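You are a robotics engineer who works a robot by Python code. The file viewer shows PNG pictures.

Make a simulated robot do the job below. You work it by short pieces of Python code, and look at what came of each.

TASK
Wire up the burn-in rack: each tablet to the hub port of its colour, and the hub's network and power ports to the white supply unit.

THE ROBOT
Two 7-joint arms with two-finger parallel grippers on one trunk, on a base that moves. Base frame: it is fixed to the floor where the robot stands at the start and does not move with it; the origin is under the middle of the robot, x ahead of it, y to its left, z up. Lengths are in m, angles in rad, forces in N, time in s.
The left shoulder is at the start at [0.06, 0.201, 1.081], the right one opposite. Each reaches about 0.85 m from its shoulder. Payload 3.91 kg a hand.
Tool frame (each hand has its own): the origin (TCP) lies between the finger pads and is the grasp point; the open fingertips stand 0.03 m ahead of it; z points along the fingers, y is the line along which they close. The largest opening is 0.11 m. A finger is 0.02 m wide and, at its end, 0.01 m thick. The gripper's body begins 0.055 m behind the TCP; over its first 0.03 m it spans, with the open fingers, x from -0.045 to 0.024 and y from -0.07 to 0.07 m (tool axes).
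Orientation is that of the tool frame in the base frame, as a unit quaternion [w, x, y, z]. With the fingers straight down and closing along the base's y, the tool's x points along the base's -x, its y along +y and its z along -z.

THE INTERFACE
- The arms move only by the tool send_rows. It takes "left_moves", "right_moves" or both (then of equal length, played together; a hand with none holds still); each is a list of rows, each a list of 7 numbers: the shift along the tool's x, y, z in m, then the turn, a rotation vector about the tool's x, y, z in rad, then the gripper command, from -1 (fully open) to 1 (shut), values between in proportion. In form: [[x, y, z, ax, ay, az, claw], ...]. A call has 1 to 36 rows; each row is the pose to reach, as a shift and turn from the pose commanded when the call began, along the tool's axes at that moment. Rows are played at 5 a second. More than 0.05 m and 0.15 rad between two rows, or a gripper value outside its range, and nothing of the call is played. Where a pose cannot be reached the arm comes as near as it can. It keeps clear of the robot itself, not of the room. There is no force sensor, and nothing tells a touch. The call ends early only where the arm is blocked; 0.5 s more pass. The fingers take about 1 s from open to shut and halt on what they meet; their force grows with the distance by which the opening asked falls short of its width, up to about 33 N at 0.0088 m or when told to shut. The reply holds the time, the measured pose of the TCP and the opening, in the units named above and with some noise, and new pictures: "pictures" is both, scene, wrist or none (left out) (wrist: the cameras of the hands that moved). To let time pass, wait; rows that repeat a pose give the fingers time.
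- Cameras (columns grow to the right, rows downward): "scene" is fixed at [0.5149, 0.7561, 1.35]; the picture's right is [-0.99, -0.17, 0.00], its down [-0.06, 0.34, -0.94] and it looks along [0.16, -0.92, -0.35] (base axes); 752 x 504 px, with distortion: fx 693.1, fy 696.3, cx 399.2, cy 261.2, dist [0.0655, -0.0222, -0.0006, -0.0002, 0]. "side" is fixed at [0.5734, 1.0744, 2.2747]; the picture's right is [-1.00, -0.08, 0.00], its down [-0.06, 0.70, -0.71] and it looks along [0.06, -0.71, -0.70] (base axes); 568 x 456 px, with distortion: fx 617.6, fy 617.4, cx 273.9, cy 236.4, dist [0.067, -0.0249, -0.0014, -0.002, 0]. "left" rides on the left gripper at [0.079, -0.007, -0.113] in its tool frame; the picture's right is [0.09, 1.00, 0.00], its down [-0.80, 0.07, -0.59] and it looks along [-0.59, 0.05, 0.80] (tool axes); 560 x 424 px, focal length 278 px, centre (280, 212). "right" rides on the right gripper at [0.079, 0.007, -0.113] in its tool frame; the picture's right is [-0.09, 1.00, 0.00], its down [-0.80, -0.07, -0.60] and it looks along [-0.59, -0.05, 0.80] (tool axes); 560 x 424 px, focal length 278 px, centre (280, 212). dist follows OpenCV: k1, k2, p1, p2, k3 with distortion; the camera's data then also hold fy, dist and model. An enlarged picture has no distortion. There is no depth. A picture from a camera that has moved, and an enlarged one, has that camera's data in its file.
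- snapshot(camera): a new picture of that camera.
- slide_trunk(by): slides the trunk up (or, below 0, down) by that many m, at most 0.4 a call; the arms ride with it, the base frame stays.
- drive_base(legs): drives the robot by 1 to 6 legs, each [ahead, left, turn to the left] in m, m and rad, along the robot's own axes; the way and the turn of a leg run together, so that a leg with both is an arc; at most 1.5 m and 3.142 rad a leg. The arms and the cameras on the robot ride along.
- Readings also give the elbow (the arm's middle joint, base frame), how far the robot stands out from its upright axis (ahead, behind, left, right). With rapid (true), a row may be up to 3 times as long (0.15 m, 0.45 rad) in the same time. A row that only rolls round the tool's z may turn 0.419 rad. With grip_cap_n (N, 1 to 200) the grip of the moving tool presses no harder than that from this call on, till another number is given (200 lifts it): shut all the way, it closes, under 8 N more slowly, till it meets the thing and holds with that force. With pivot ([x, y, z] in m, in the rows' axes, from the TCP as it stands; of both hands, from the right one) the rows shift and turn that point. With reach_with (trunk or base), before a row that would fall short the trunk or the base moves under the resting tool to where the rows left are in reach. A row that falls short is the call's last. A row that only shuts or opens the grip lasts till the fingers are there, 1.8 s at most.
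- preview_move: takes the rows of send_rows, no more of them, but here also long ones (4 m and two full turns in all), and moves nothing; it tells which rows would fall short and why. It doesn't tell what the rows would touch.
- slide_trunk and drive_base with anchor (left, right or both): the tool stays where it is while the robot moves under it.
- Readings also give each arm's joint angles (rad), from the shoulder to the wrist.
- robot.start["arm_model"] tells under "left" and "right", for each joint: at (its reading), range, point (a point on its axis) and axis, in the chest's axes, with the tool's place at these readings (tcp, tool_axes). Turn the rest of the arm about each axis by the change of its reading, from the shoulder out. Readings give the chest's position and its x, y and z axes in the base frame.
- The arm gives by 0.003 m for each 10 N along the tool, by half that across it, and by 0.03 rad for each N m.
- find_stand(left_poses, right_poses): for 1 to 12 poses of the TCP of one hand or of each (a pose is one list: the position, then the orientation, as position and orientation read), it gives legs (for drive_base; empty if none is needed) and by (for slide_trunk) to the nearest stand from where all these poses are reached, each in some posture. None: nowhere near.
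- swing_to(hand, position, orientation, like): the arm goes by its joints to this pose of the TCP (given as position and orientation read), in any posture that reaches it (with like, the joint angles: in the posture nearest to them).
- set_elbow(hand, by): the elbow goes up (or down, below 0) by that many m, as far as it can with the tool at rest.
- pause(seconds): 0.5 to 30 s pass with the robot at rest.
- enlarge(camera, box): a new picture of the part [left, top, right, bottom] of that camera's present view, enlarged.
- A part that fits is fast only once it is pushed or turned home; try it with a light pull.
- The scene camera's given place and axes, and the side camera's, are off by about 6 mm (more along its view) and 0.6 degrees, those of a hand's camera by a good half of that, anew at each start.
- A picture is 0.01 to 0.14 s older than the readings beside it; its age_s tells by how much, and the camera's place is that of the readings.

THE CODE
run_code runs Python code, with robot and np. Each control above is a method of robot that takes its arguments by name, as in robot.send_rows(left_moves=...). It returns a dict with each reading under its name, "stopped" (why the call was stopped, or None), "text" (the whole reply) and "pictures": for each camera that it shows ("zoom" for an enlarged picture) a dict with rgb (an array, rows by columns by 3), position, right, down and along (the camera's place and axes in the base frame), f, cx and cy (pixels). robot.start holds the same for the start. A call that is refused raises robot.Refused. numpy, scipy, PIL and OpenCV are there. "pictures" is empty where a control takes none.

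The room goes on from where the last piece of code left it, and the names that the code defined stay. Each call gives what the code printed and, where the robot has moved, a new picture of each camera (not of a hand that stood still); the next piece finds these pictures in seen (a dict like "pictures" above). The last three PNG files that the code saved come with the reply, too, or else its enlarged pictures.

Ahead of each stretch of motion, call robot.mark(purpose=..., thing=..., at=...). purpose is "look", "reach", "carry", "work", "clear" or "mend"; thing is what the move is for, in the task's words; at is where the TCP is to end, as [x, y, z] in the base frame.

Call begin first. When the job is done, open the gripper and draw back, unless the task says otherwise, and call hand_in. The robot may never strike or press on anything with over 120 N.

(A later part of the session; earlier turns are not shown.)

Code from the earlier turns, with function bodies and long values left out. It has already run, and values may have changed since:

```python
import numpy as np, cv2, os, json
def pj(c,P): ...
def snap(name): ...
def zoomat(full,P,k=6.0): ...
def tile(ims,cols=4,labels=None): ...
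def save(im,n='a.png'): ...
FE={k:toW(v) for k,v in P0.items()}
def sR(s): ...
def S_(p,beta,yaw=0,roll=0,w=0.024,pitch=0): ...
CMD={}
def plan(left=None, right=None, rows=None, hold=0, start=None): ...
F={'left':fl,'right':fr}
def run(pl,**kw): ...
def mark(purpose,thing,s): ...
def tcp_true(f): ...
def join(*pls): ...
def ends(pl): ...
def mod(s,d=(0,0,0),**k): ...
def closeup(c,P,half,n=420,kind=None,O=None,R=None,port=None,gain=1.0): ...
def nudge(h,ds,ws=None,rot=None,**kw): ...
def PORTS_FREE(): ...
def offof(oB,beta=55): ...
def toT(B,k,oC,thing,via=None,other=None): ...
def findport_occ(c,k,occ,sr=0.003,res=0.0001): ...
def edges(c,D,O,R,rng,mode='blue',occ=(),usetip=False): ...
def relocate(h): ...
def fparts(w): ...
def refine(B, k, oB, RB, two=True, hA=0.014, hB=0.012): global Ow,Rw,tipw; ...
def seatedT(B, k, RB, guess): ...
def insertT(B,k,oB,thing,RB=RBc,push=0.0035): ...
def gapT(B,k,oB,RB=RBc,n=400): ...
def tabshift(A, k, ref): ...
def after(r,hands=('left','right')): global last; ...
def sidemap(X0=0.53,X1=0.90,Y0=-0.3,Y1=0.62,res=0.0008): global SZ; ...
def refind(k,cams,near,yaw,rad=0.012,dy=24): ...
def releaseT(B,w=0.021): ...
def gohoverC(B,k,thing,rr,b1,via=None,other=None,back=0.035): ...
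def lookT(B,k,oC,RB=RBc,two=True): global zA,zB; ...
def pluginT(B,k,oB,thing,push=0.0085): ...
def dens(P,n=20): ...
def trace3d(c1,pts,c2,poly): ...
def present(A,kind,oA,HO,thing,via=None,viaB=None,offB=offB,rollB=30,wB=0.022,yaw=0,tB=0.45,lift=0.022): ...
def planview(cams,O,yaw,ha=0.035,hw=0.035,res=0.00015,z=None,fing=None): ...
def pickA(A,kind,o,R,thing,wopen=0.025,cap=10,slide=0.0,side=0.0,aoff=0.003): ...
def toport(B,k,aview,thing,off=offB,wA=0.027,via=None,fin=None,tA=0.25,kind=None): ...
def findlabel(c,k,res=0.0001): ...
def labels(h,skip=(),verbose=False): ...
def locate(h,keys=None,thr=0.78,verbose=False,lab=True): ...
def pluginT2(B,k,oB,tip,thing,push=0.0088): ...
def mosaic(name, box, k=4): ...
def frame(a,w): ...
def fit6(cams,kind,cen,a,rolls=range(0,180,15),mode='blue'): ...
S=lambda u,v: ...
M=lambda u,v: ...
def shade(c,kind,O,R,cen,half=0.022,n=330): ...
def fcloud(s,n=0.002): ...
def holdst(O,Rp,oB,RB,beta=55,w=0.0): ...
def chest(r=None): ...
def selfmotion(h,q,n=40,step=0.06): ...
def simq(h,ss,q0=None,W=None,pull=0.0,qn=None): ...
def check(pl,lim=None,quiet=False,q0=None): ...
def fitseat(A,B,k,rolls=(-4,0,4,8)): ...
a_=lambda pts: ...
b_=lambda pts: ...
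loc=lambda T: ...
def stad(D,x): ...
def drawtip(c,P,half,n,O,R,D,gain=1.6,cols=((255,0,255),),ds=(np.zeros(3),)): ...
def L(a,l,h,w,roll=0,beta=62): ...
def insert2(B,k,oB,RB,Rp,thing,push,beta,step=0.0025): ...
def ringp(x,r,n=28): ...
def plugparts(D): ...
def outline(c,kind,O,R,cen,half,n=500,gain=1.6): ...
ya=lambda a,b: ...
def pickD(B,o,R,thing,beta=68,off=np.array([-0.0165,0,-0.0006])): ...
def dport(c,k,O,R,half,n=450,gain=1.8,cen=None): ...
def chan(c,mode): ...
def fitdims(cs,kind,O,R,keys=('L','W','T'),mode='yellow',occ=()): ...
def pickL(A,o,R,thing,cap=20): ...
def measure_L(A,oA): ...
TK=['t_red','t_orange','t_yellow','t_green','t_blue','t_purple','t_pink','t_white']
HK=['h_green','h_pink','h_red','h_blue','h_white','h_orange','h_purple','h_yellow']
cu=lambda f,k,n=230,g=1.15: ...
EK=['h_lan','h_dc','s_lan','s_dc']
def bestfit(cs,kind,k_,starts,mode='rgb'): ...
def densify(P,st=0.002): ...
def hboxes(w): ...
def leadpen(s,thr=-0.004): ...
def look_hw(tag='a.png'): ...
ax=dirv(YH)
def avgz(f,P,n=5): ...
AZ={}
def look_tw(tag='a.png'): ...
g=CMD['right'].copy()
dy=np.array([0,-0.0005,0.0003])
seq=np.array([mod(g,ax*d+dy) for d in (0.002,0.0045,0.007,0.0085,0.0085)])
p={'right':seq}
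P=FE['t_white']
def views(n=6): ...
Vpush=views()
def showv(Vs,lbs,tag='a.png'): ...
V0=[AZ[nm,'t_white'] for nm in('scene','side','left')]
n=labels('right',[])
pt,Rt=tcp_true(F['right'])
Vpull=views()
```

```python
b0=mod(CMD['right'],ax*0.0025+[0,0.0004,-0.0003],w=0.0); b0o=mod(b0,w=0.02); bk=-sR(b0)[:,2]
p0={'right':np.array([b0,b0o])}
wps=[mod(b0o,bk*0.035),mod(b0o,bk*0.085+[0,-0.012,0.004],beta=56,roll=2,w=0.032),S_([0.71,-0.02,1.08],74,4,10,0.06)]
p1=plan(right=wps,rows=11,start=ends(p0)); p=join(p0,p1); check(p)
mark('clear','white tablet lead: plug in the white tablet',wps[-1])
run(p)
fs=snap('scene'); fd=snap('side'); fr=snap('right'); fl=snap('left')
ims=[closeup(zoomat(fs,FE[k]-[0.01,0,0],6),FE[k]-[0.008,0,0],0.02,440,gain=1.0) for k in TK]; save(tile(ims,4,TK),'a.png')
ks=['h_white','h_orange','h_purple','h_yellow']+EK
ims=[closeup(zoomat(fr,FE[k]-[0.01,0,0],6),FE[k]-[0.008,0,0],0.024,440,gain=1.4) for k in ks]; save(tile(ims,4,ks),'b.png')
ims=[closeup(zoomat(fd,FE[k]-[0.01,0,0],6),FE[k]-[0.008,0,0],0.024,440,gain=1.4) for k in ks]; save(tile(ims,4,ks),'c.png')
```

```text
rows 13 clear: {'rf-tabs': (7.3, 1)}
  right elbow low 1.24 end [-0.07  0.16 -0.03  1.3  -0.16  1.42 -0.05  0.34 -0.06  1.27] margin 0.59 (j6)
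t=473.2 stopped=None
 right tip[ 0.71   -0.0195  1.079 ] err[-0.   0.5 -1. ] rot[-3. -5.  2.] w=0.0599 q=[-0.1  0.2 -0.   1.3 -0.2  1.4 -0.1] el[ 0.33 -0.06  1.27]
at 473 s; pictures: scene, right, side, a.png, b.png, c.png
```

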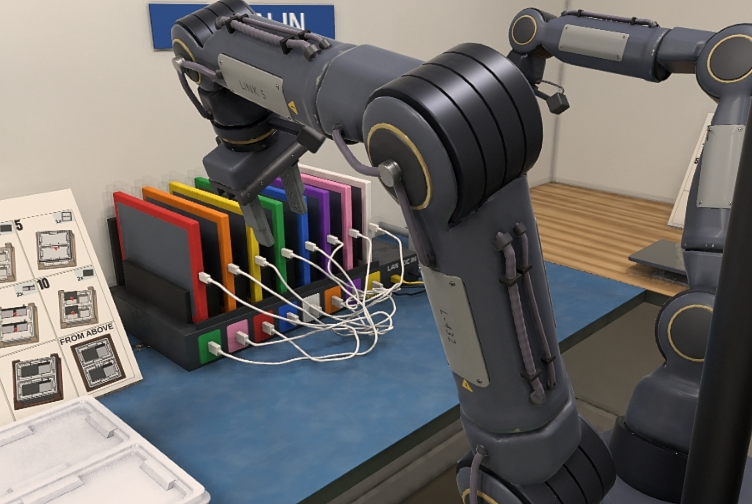

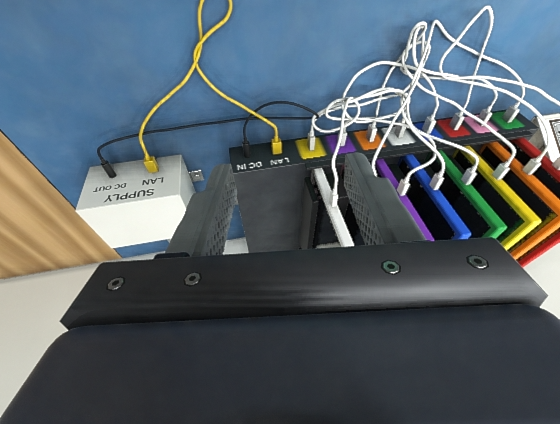

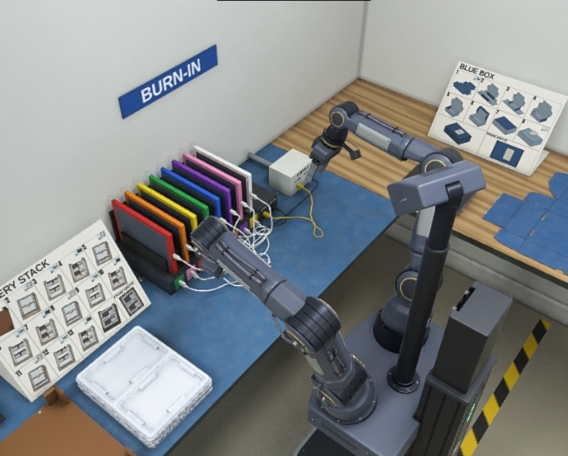

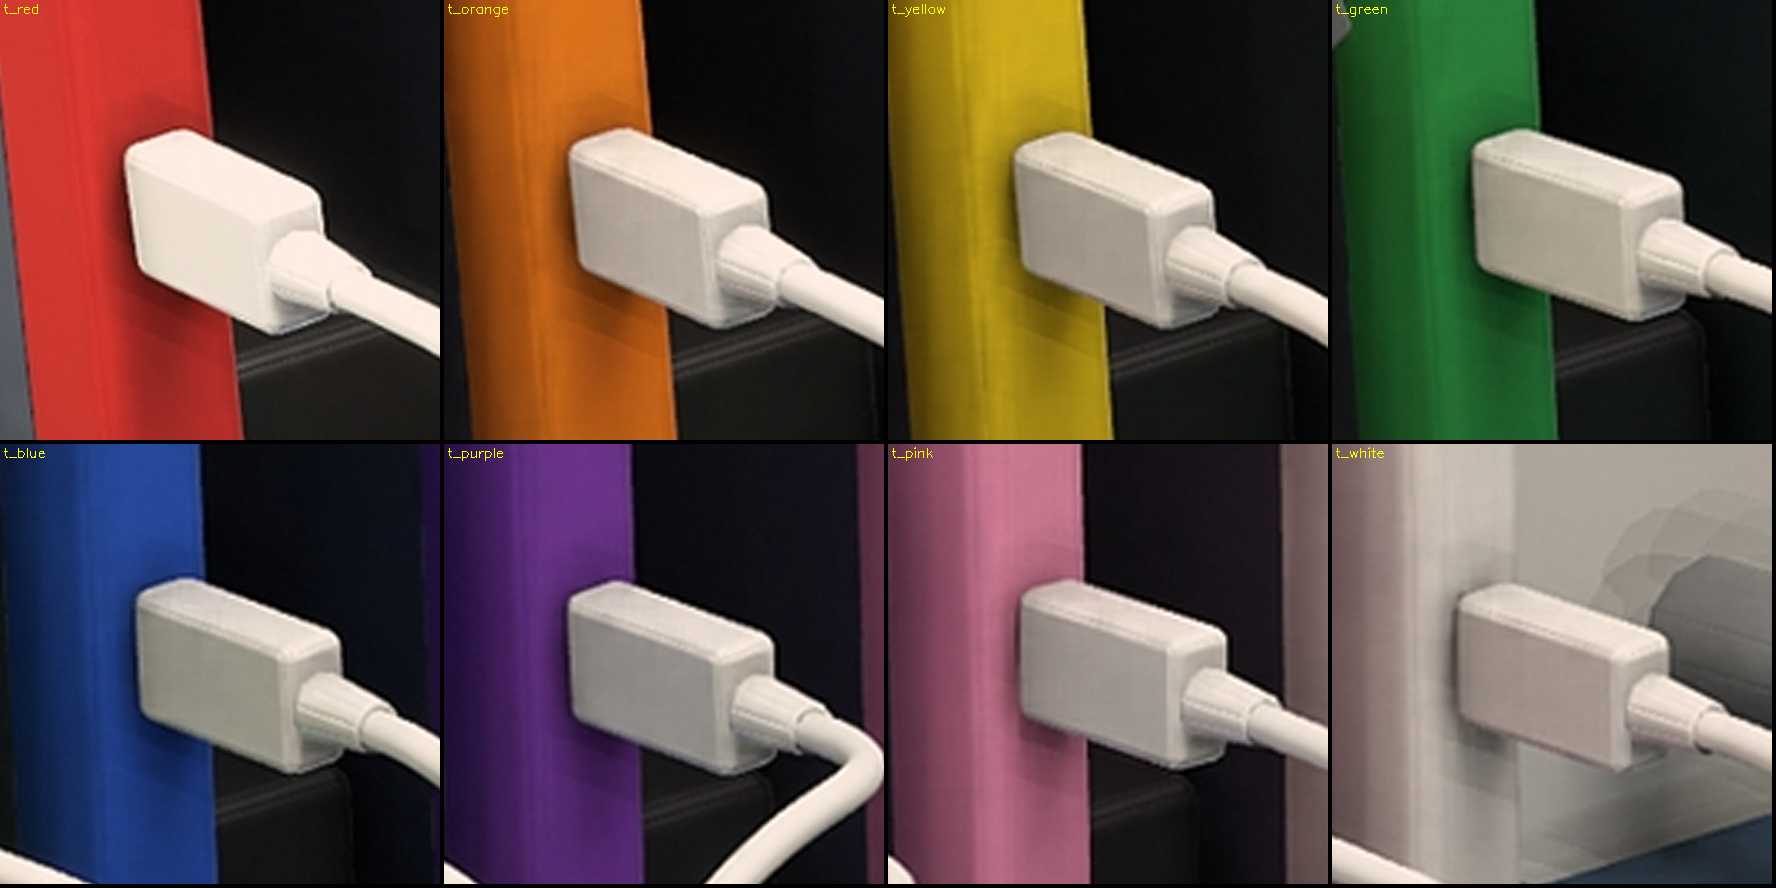

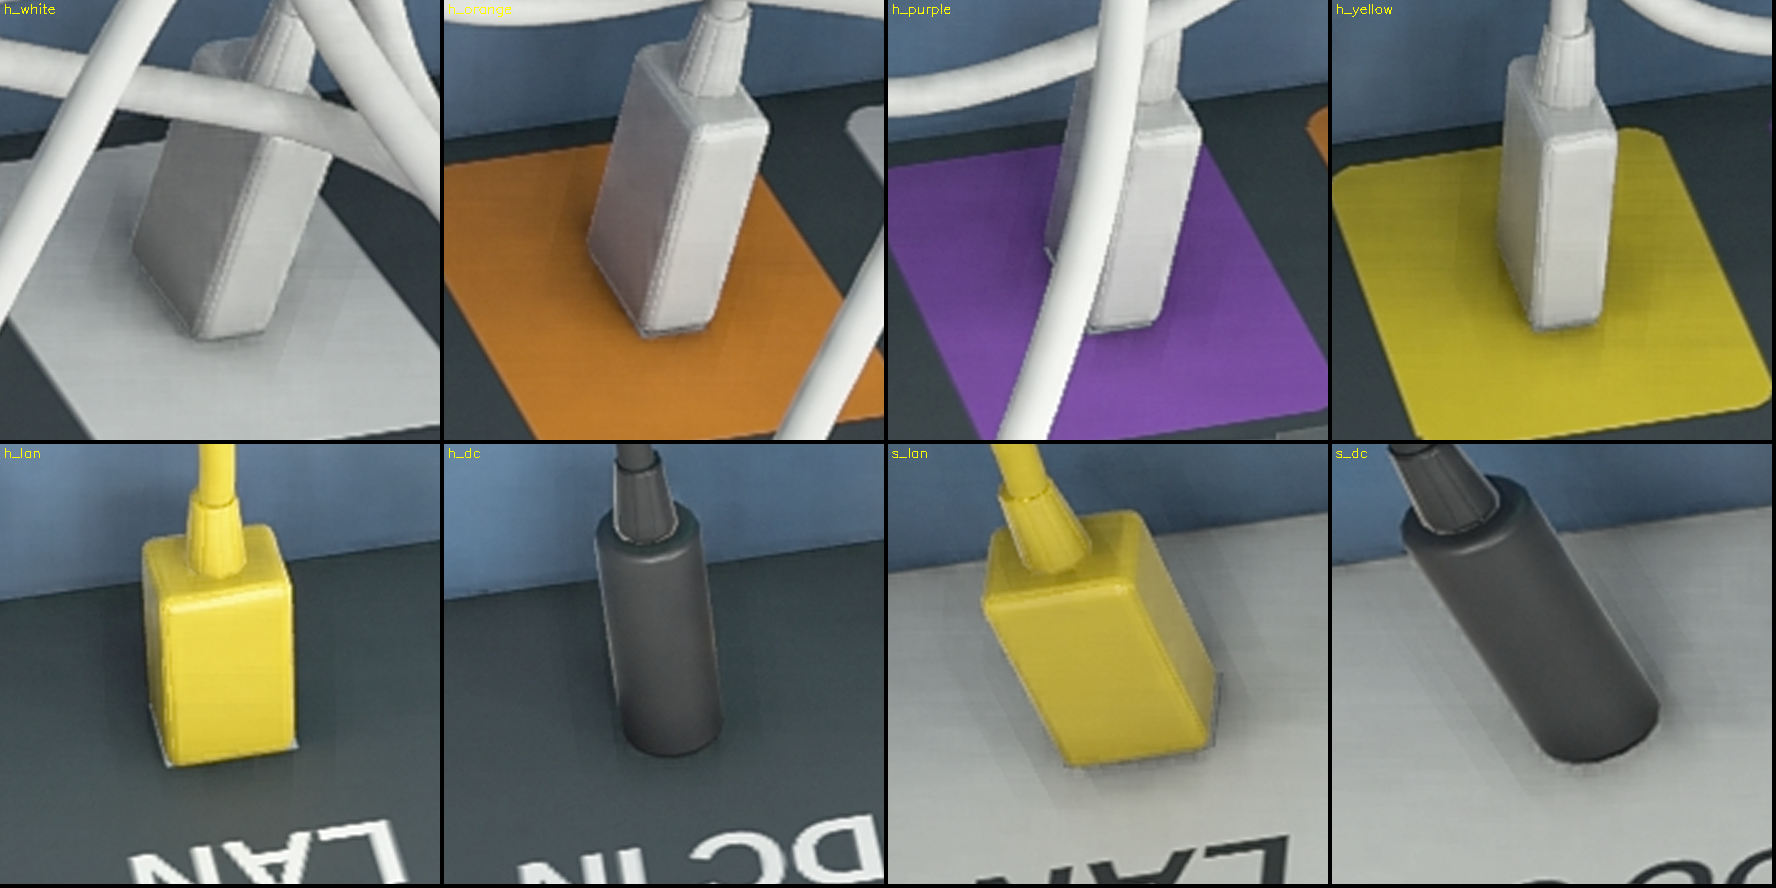

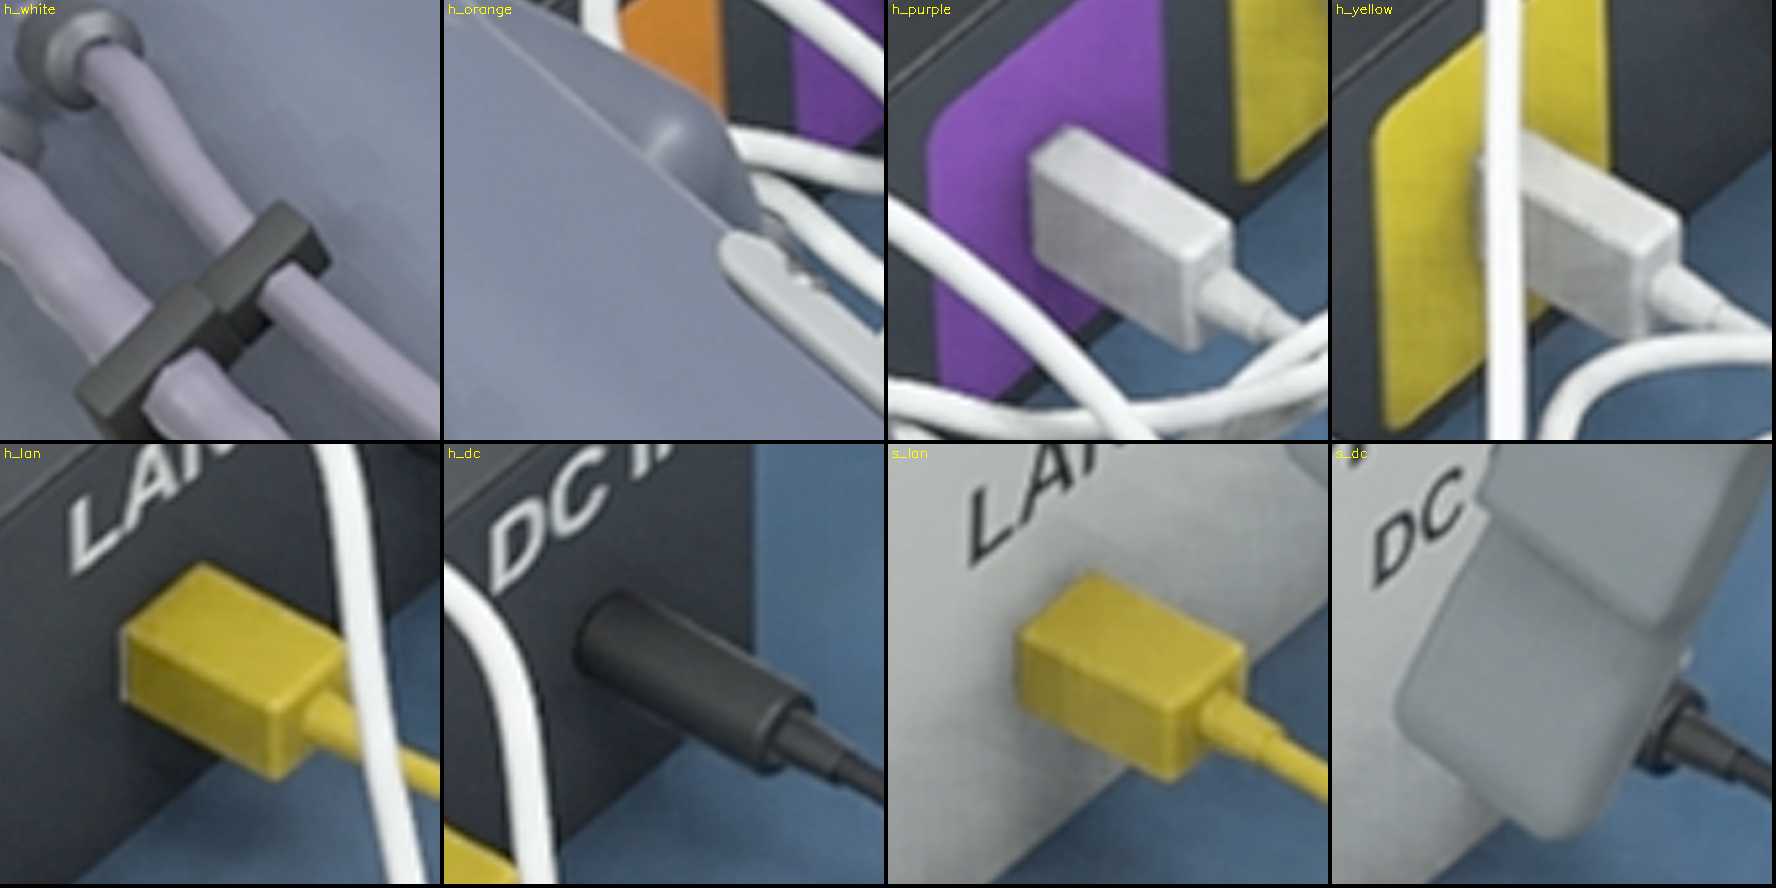

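```python
labels('right',[]); relocate('right'); labels('left',[]); relocate('left')
for k_ in HK:
    cs=[zoomat(F['right'],FE[k_]-[0.012,0,0],6),zoomat(fs,FE[k_]-[0.012,0,0],6),zoomat(F['left'],FE[k_]-[0.012,0,0],6)]
    if k_ in('h_purple','h_yellow'): cs[1]=zoomat(fd,FE[k_]-[0.012,0,0],6)
    try: bestfit(cs,'A',k_,[(0,0,0),(-0.0008,0,0),(-0.0006,1.5,1.5),(-0.0006,-1.5,-1.5)])
    except Exception as e: print(k_,e)
u,v=pj(fs,FE['h_white']-[0.05,-0.02,-0.05])
M_=mosaic('scene',[int(u-140),int(v-100),int(u+150),int(v+90)],5); save(M_['rgb'],'a.png')
M_=mosaic('right',[60,0,560,260],3.5); save(M_['rgb'],'b.png')
```

```text
h_green (168, 0.46) [-0.36  0.35  0.57] roll,pitch,yaw [0.6 0.3 0.9]
h_pink (152, 0.41) [-0.19  0.21  0.11] roll,pitch,yaw [0.4 0.4 0. ]
h_red (171, 0.36) [-0.01  0.26  0.11] roll,pitch,yaw [0.9 0.2 0. ]
h_blue (158, 0.29) [-0.18  0.22  0.1 ] roll,pitch,yaw [-0.6  0.2  0.1]
h_white (131, 0.31) [-0.36  0.31  0.02] roll,pitch,yaw [-0.   0.6  1.2]
h_orange (158, 0.35) [-0.39  0.31 -0.07] roll,pitch,yaw [-1.  -0.8 -0.3]
h_purple (92, 0.24) [-0.38  0.26  0.27] roll,pitch,yaw [-0.6 -0.5 -2. ]
h_yellow (120, 0.23) [-0.35  0.17  0.16] roll,pitch,yaw [-1.1 -0.6 -0.3]
at 473 s; pictures: a.png, b.png
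```

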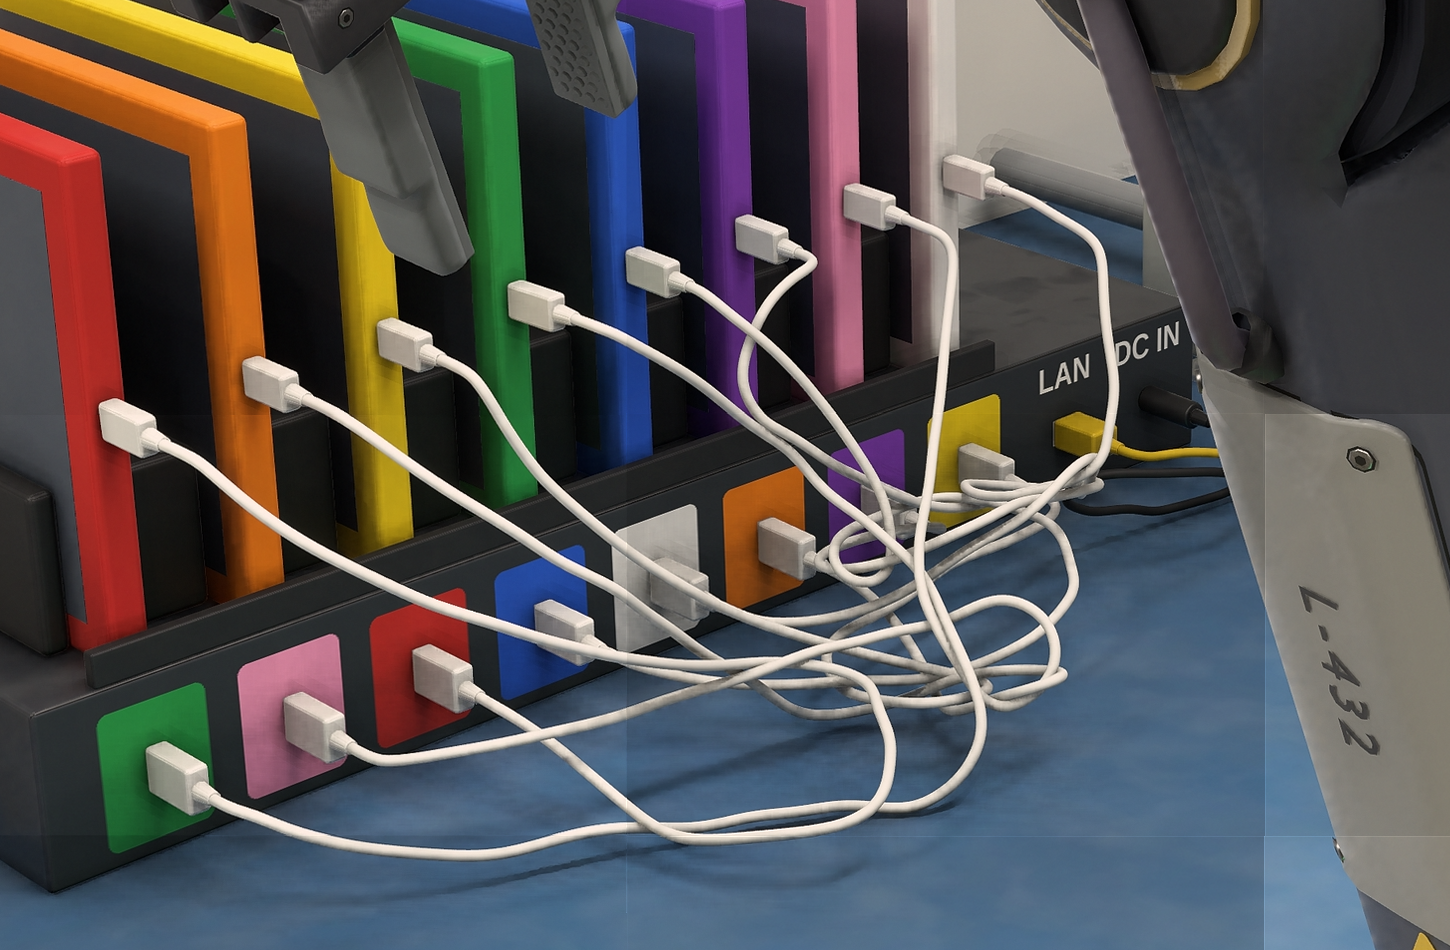

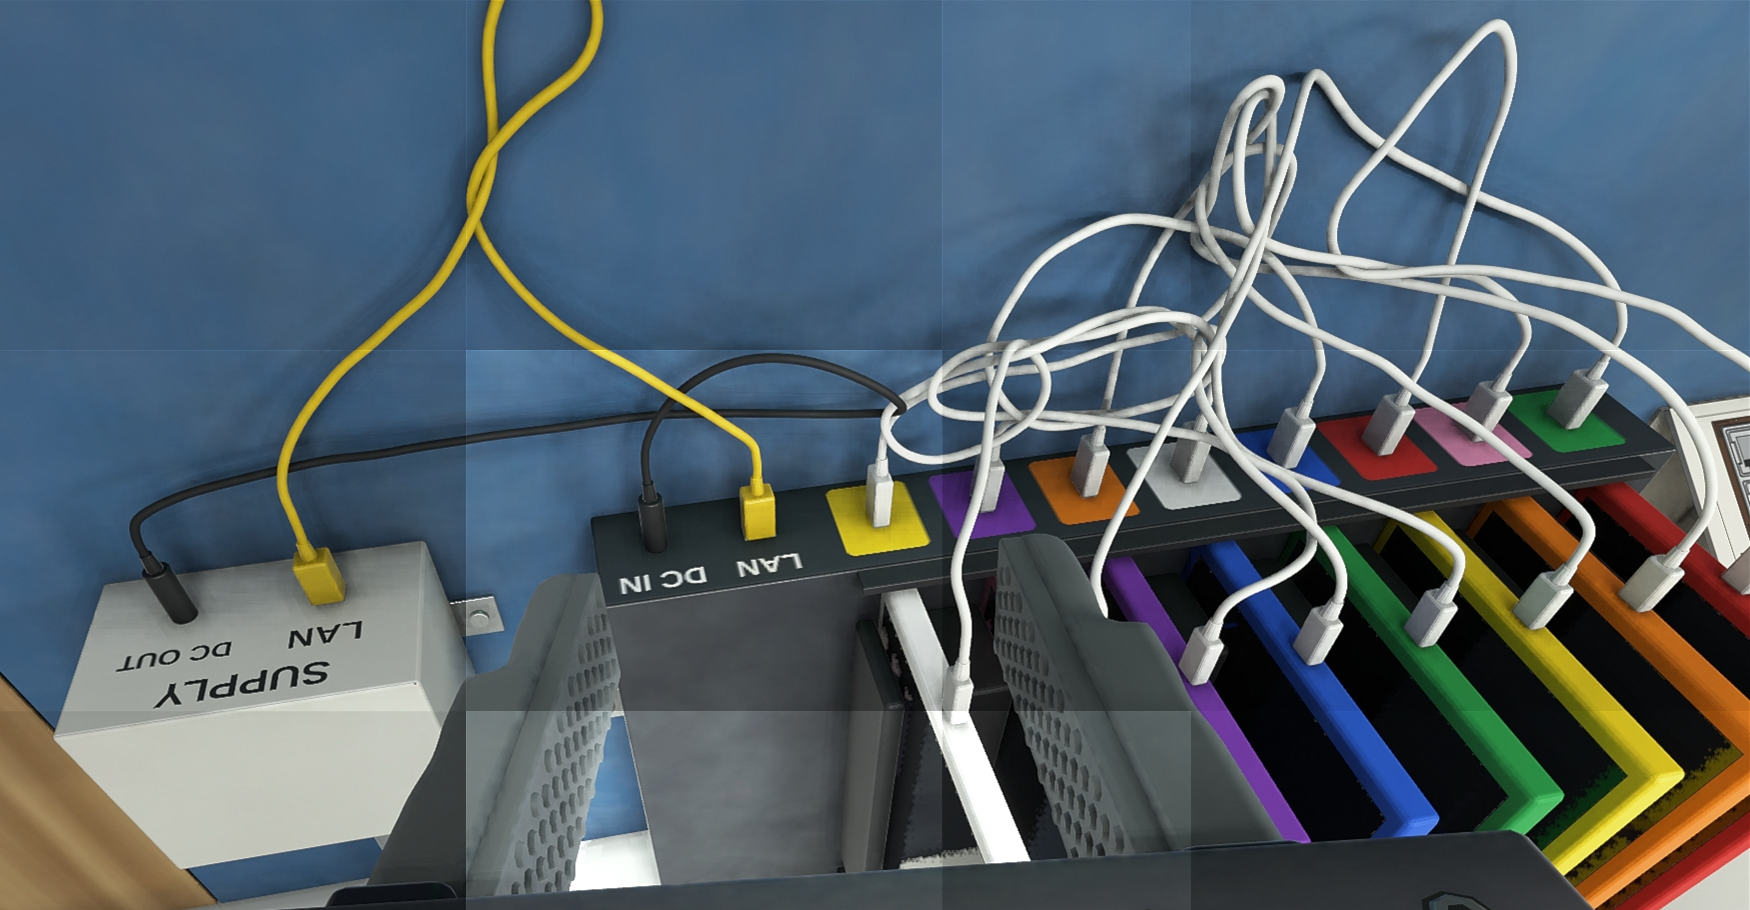

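Request:
hand_in()

```text
Handed in.
```

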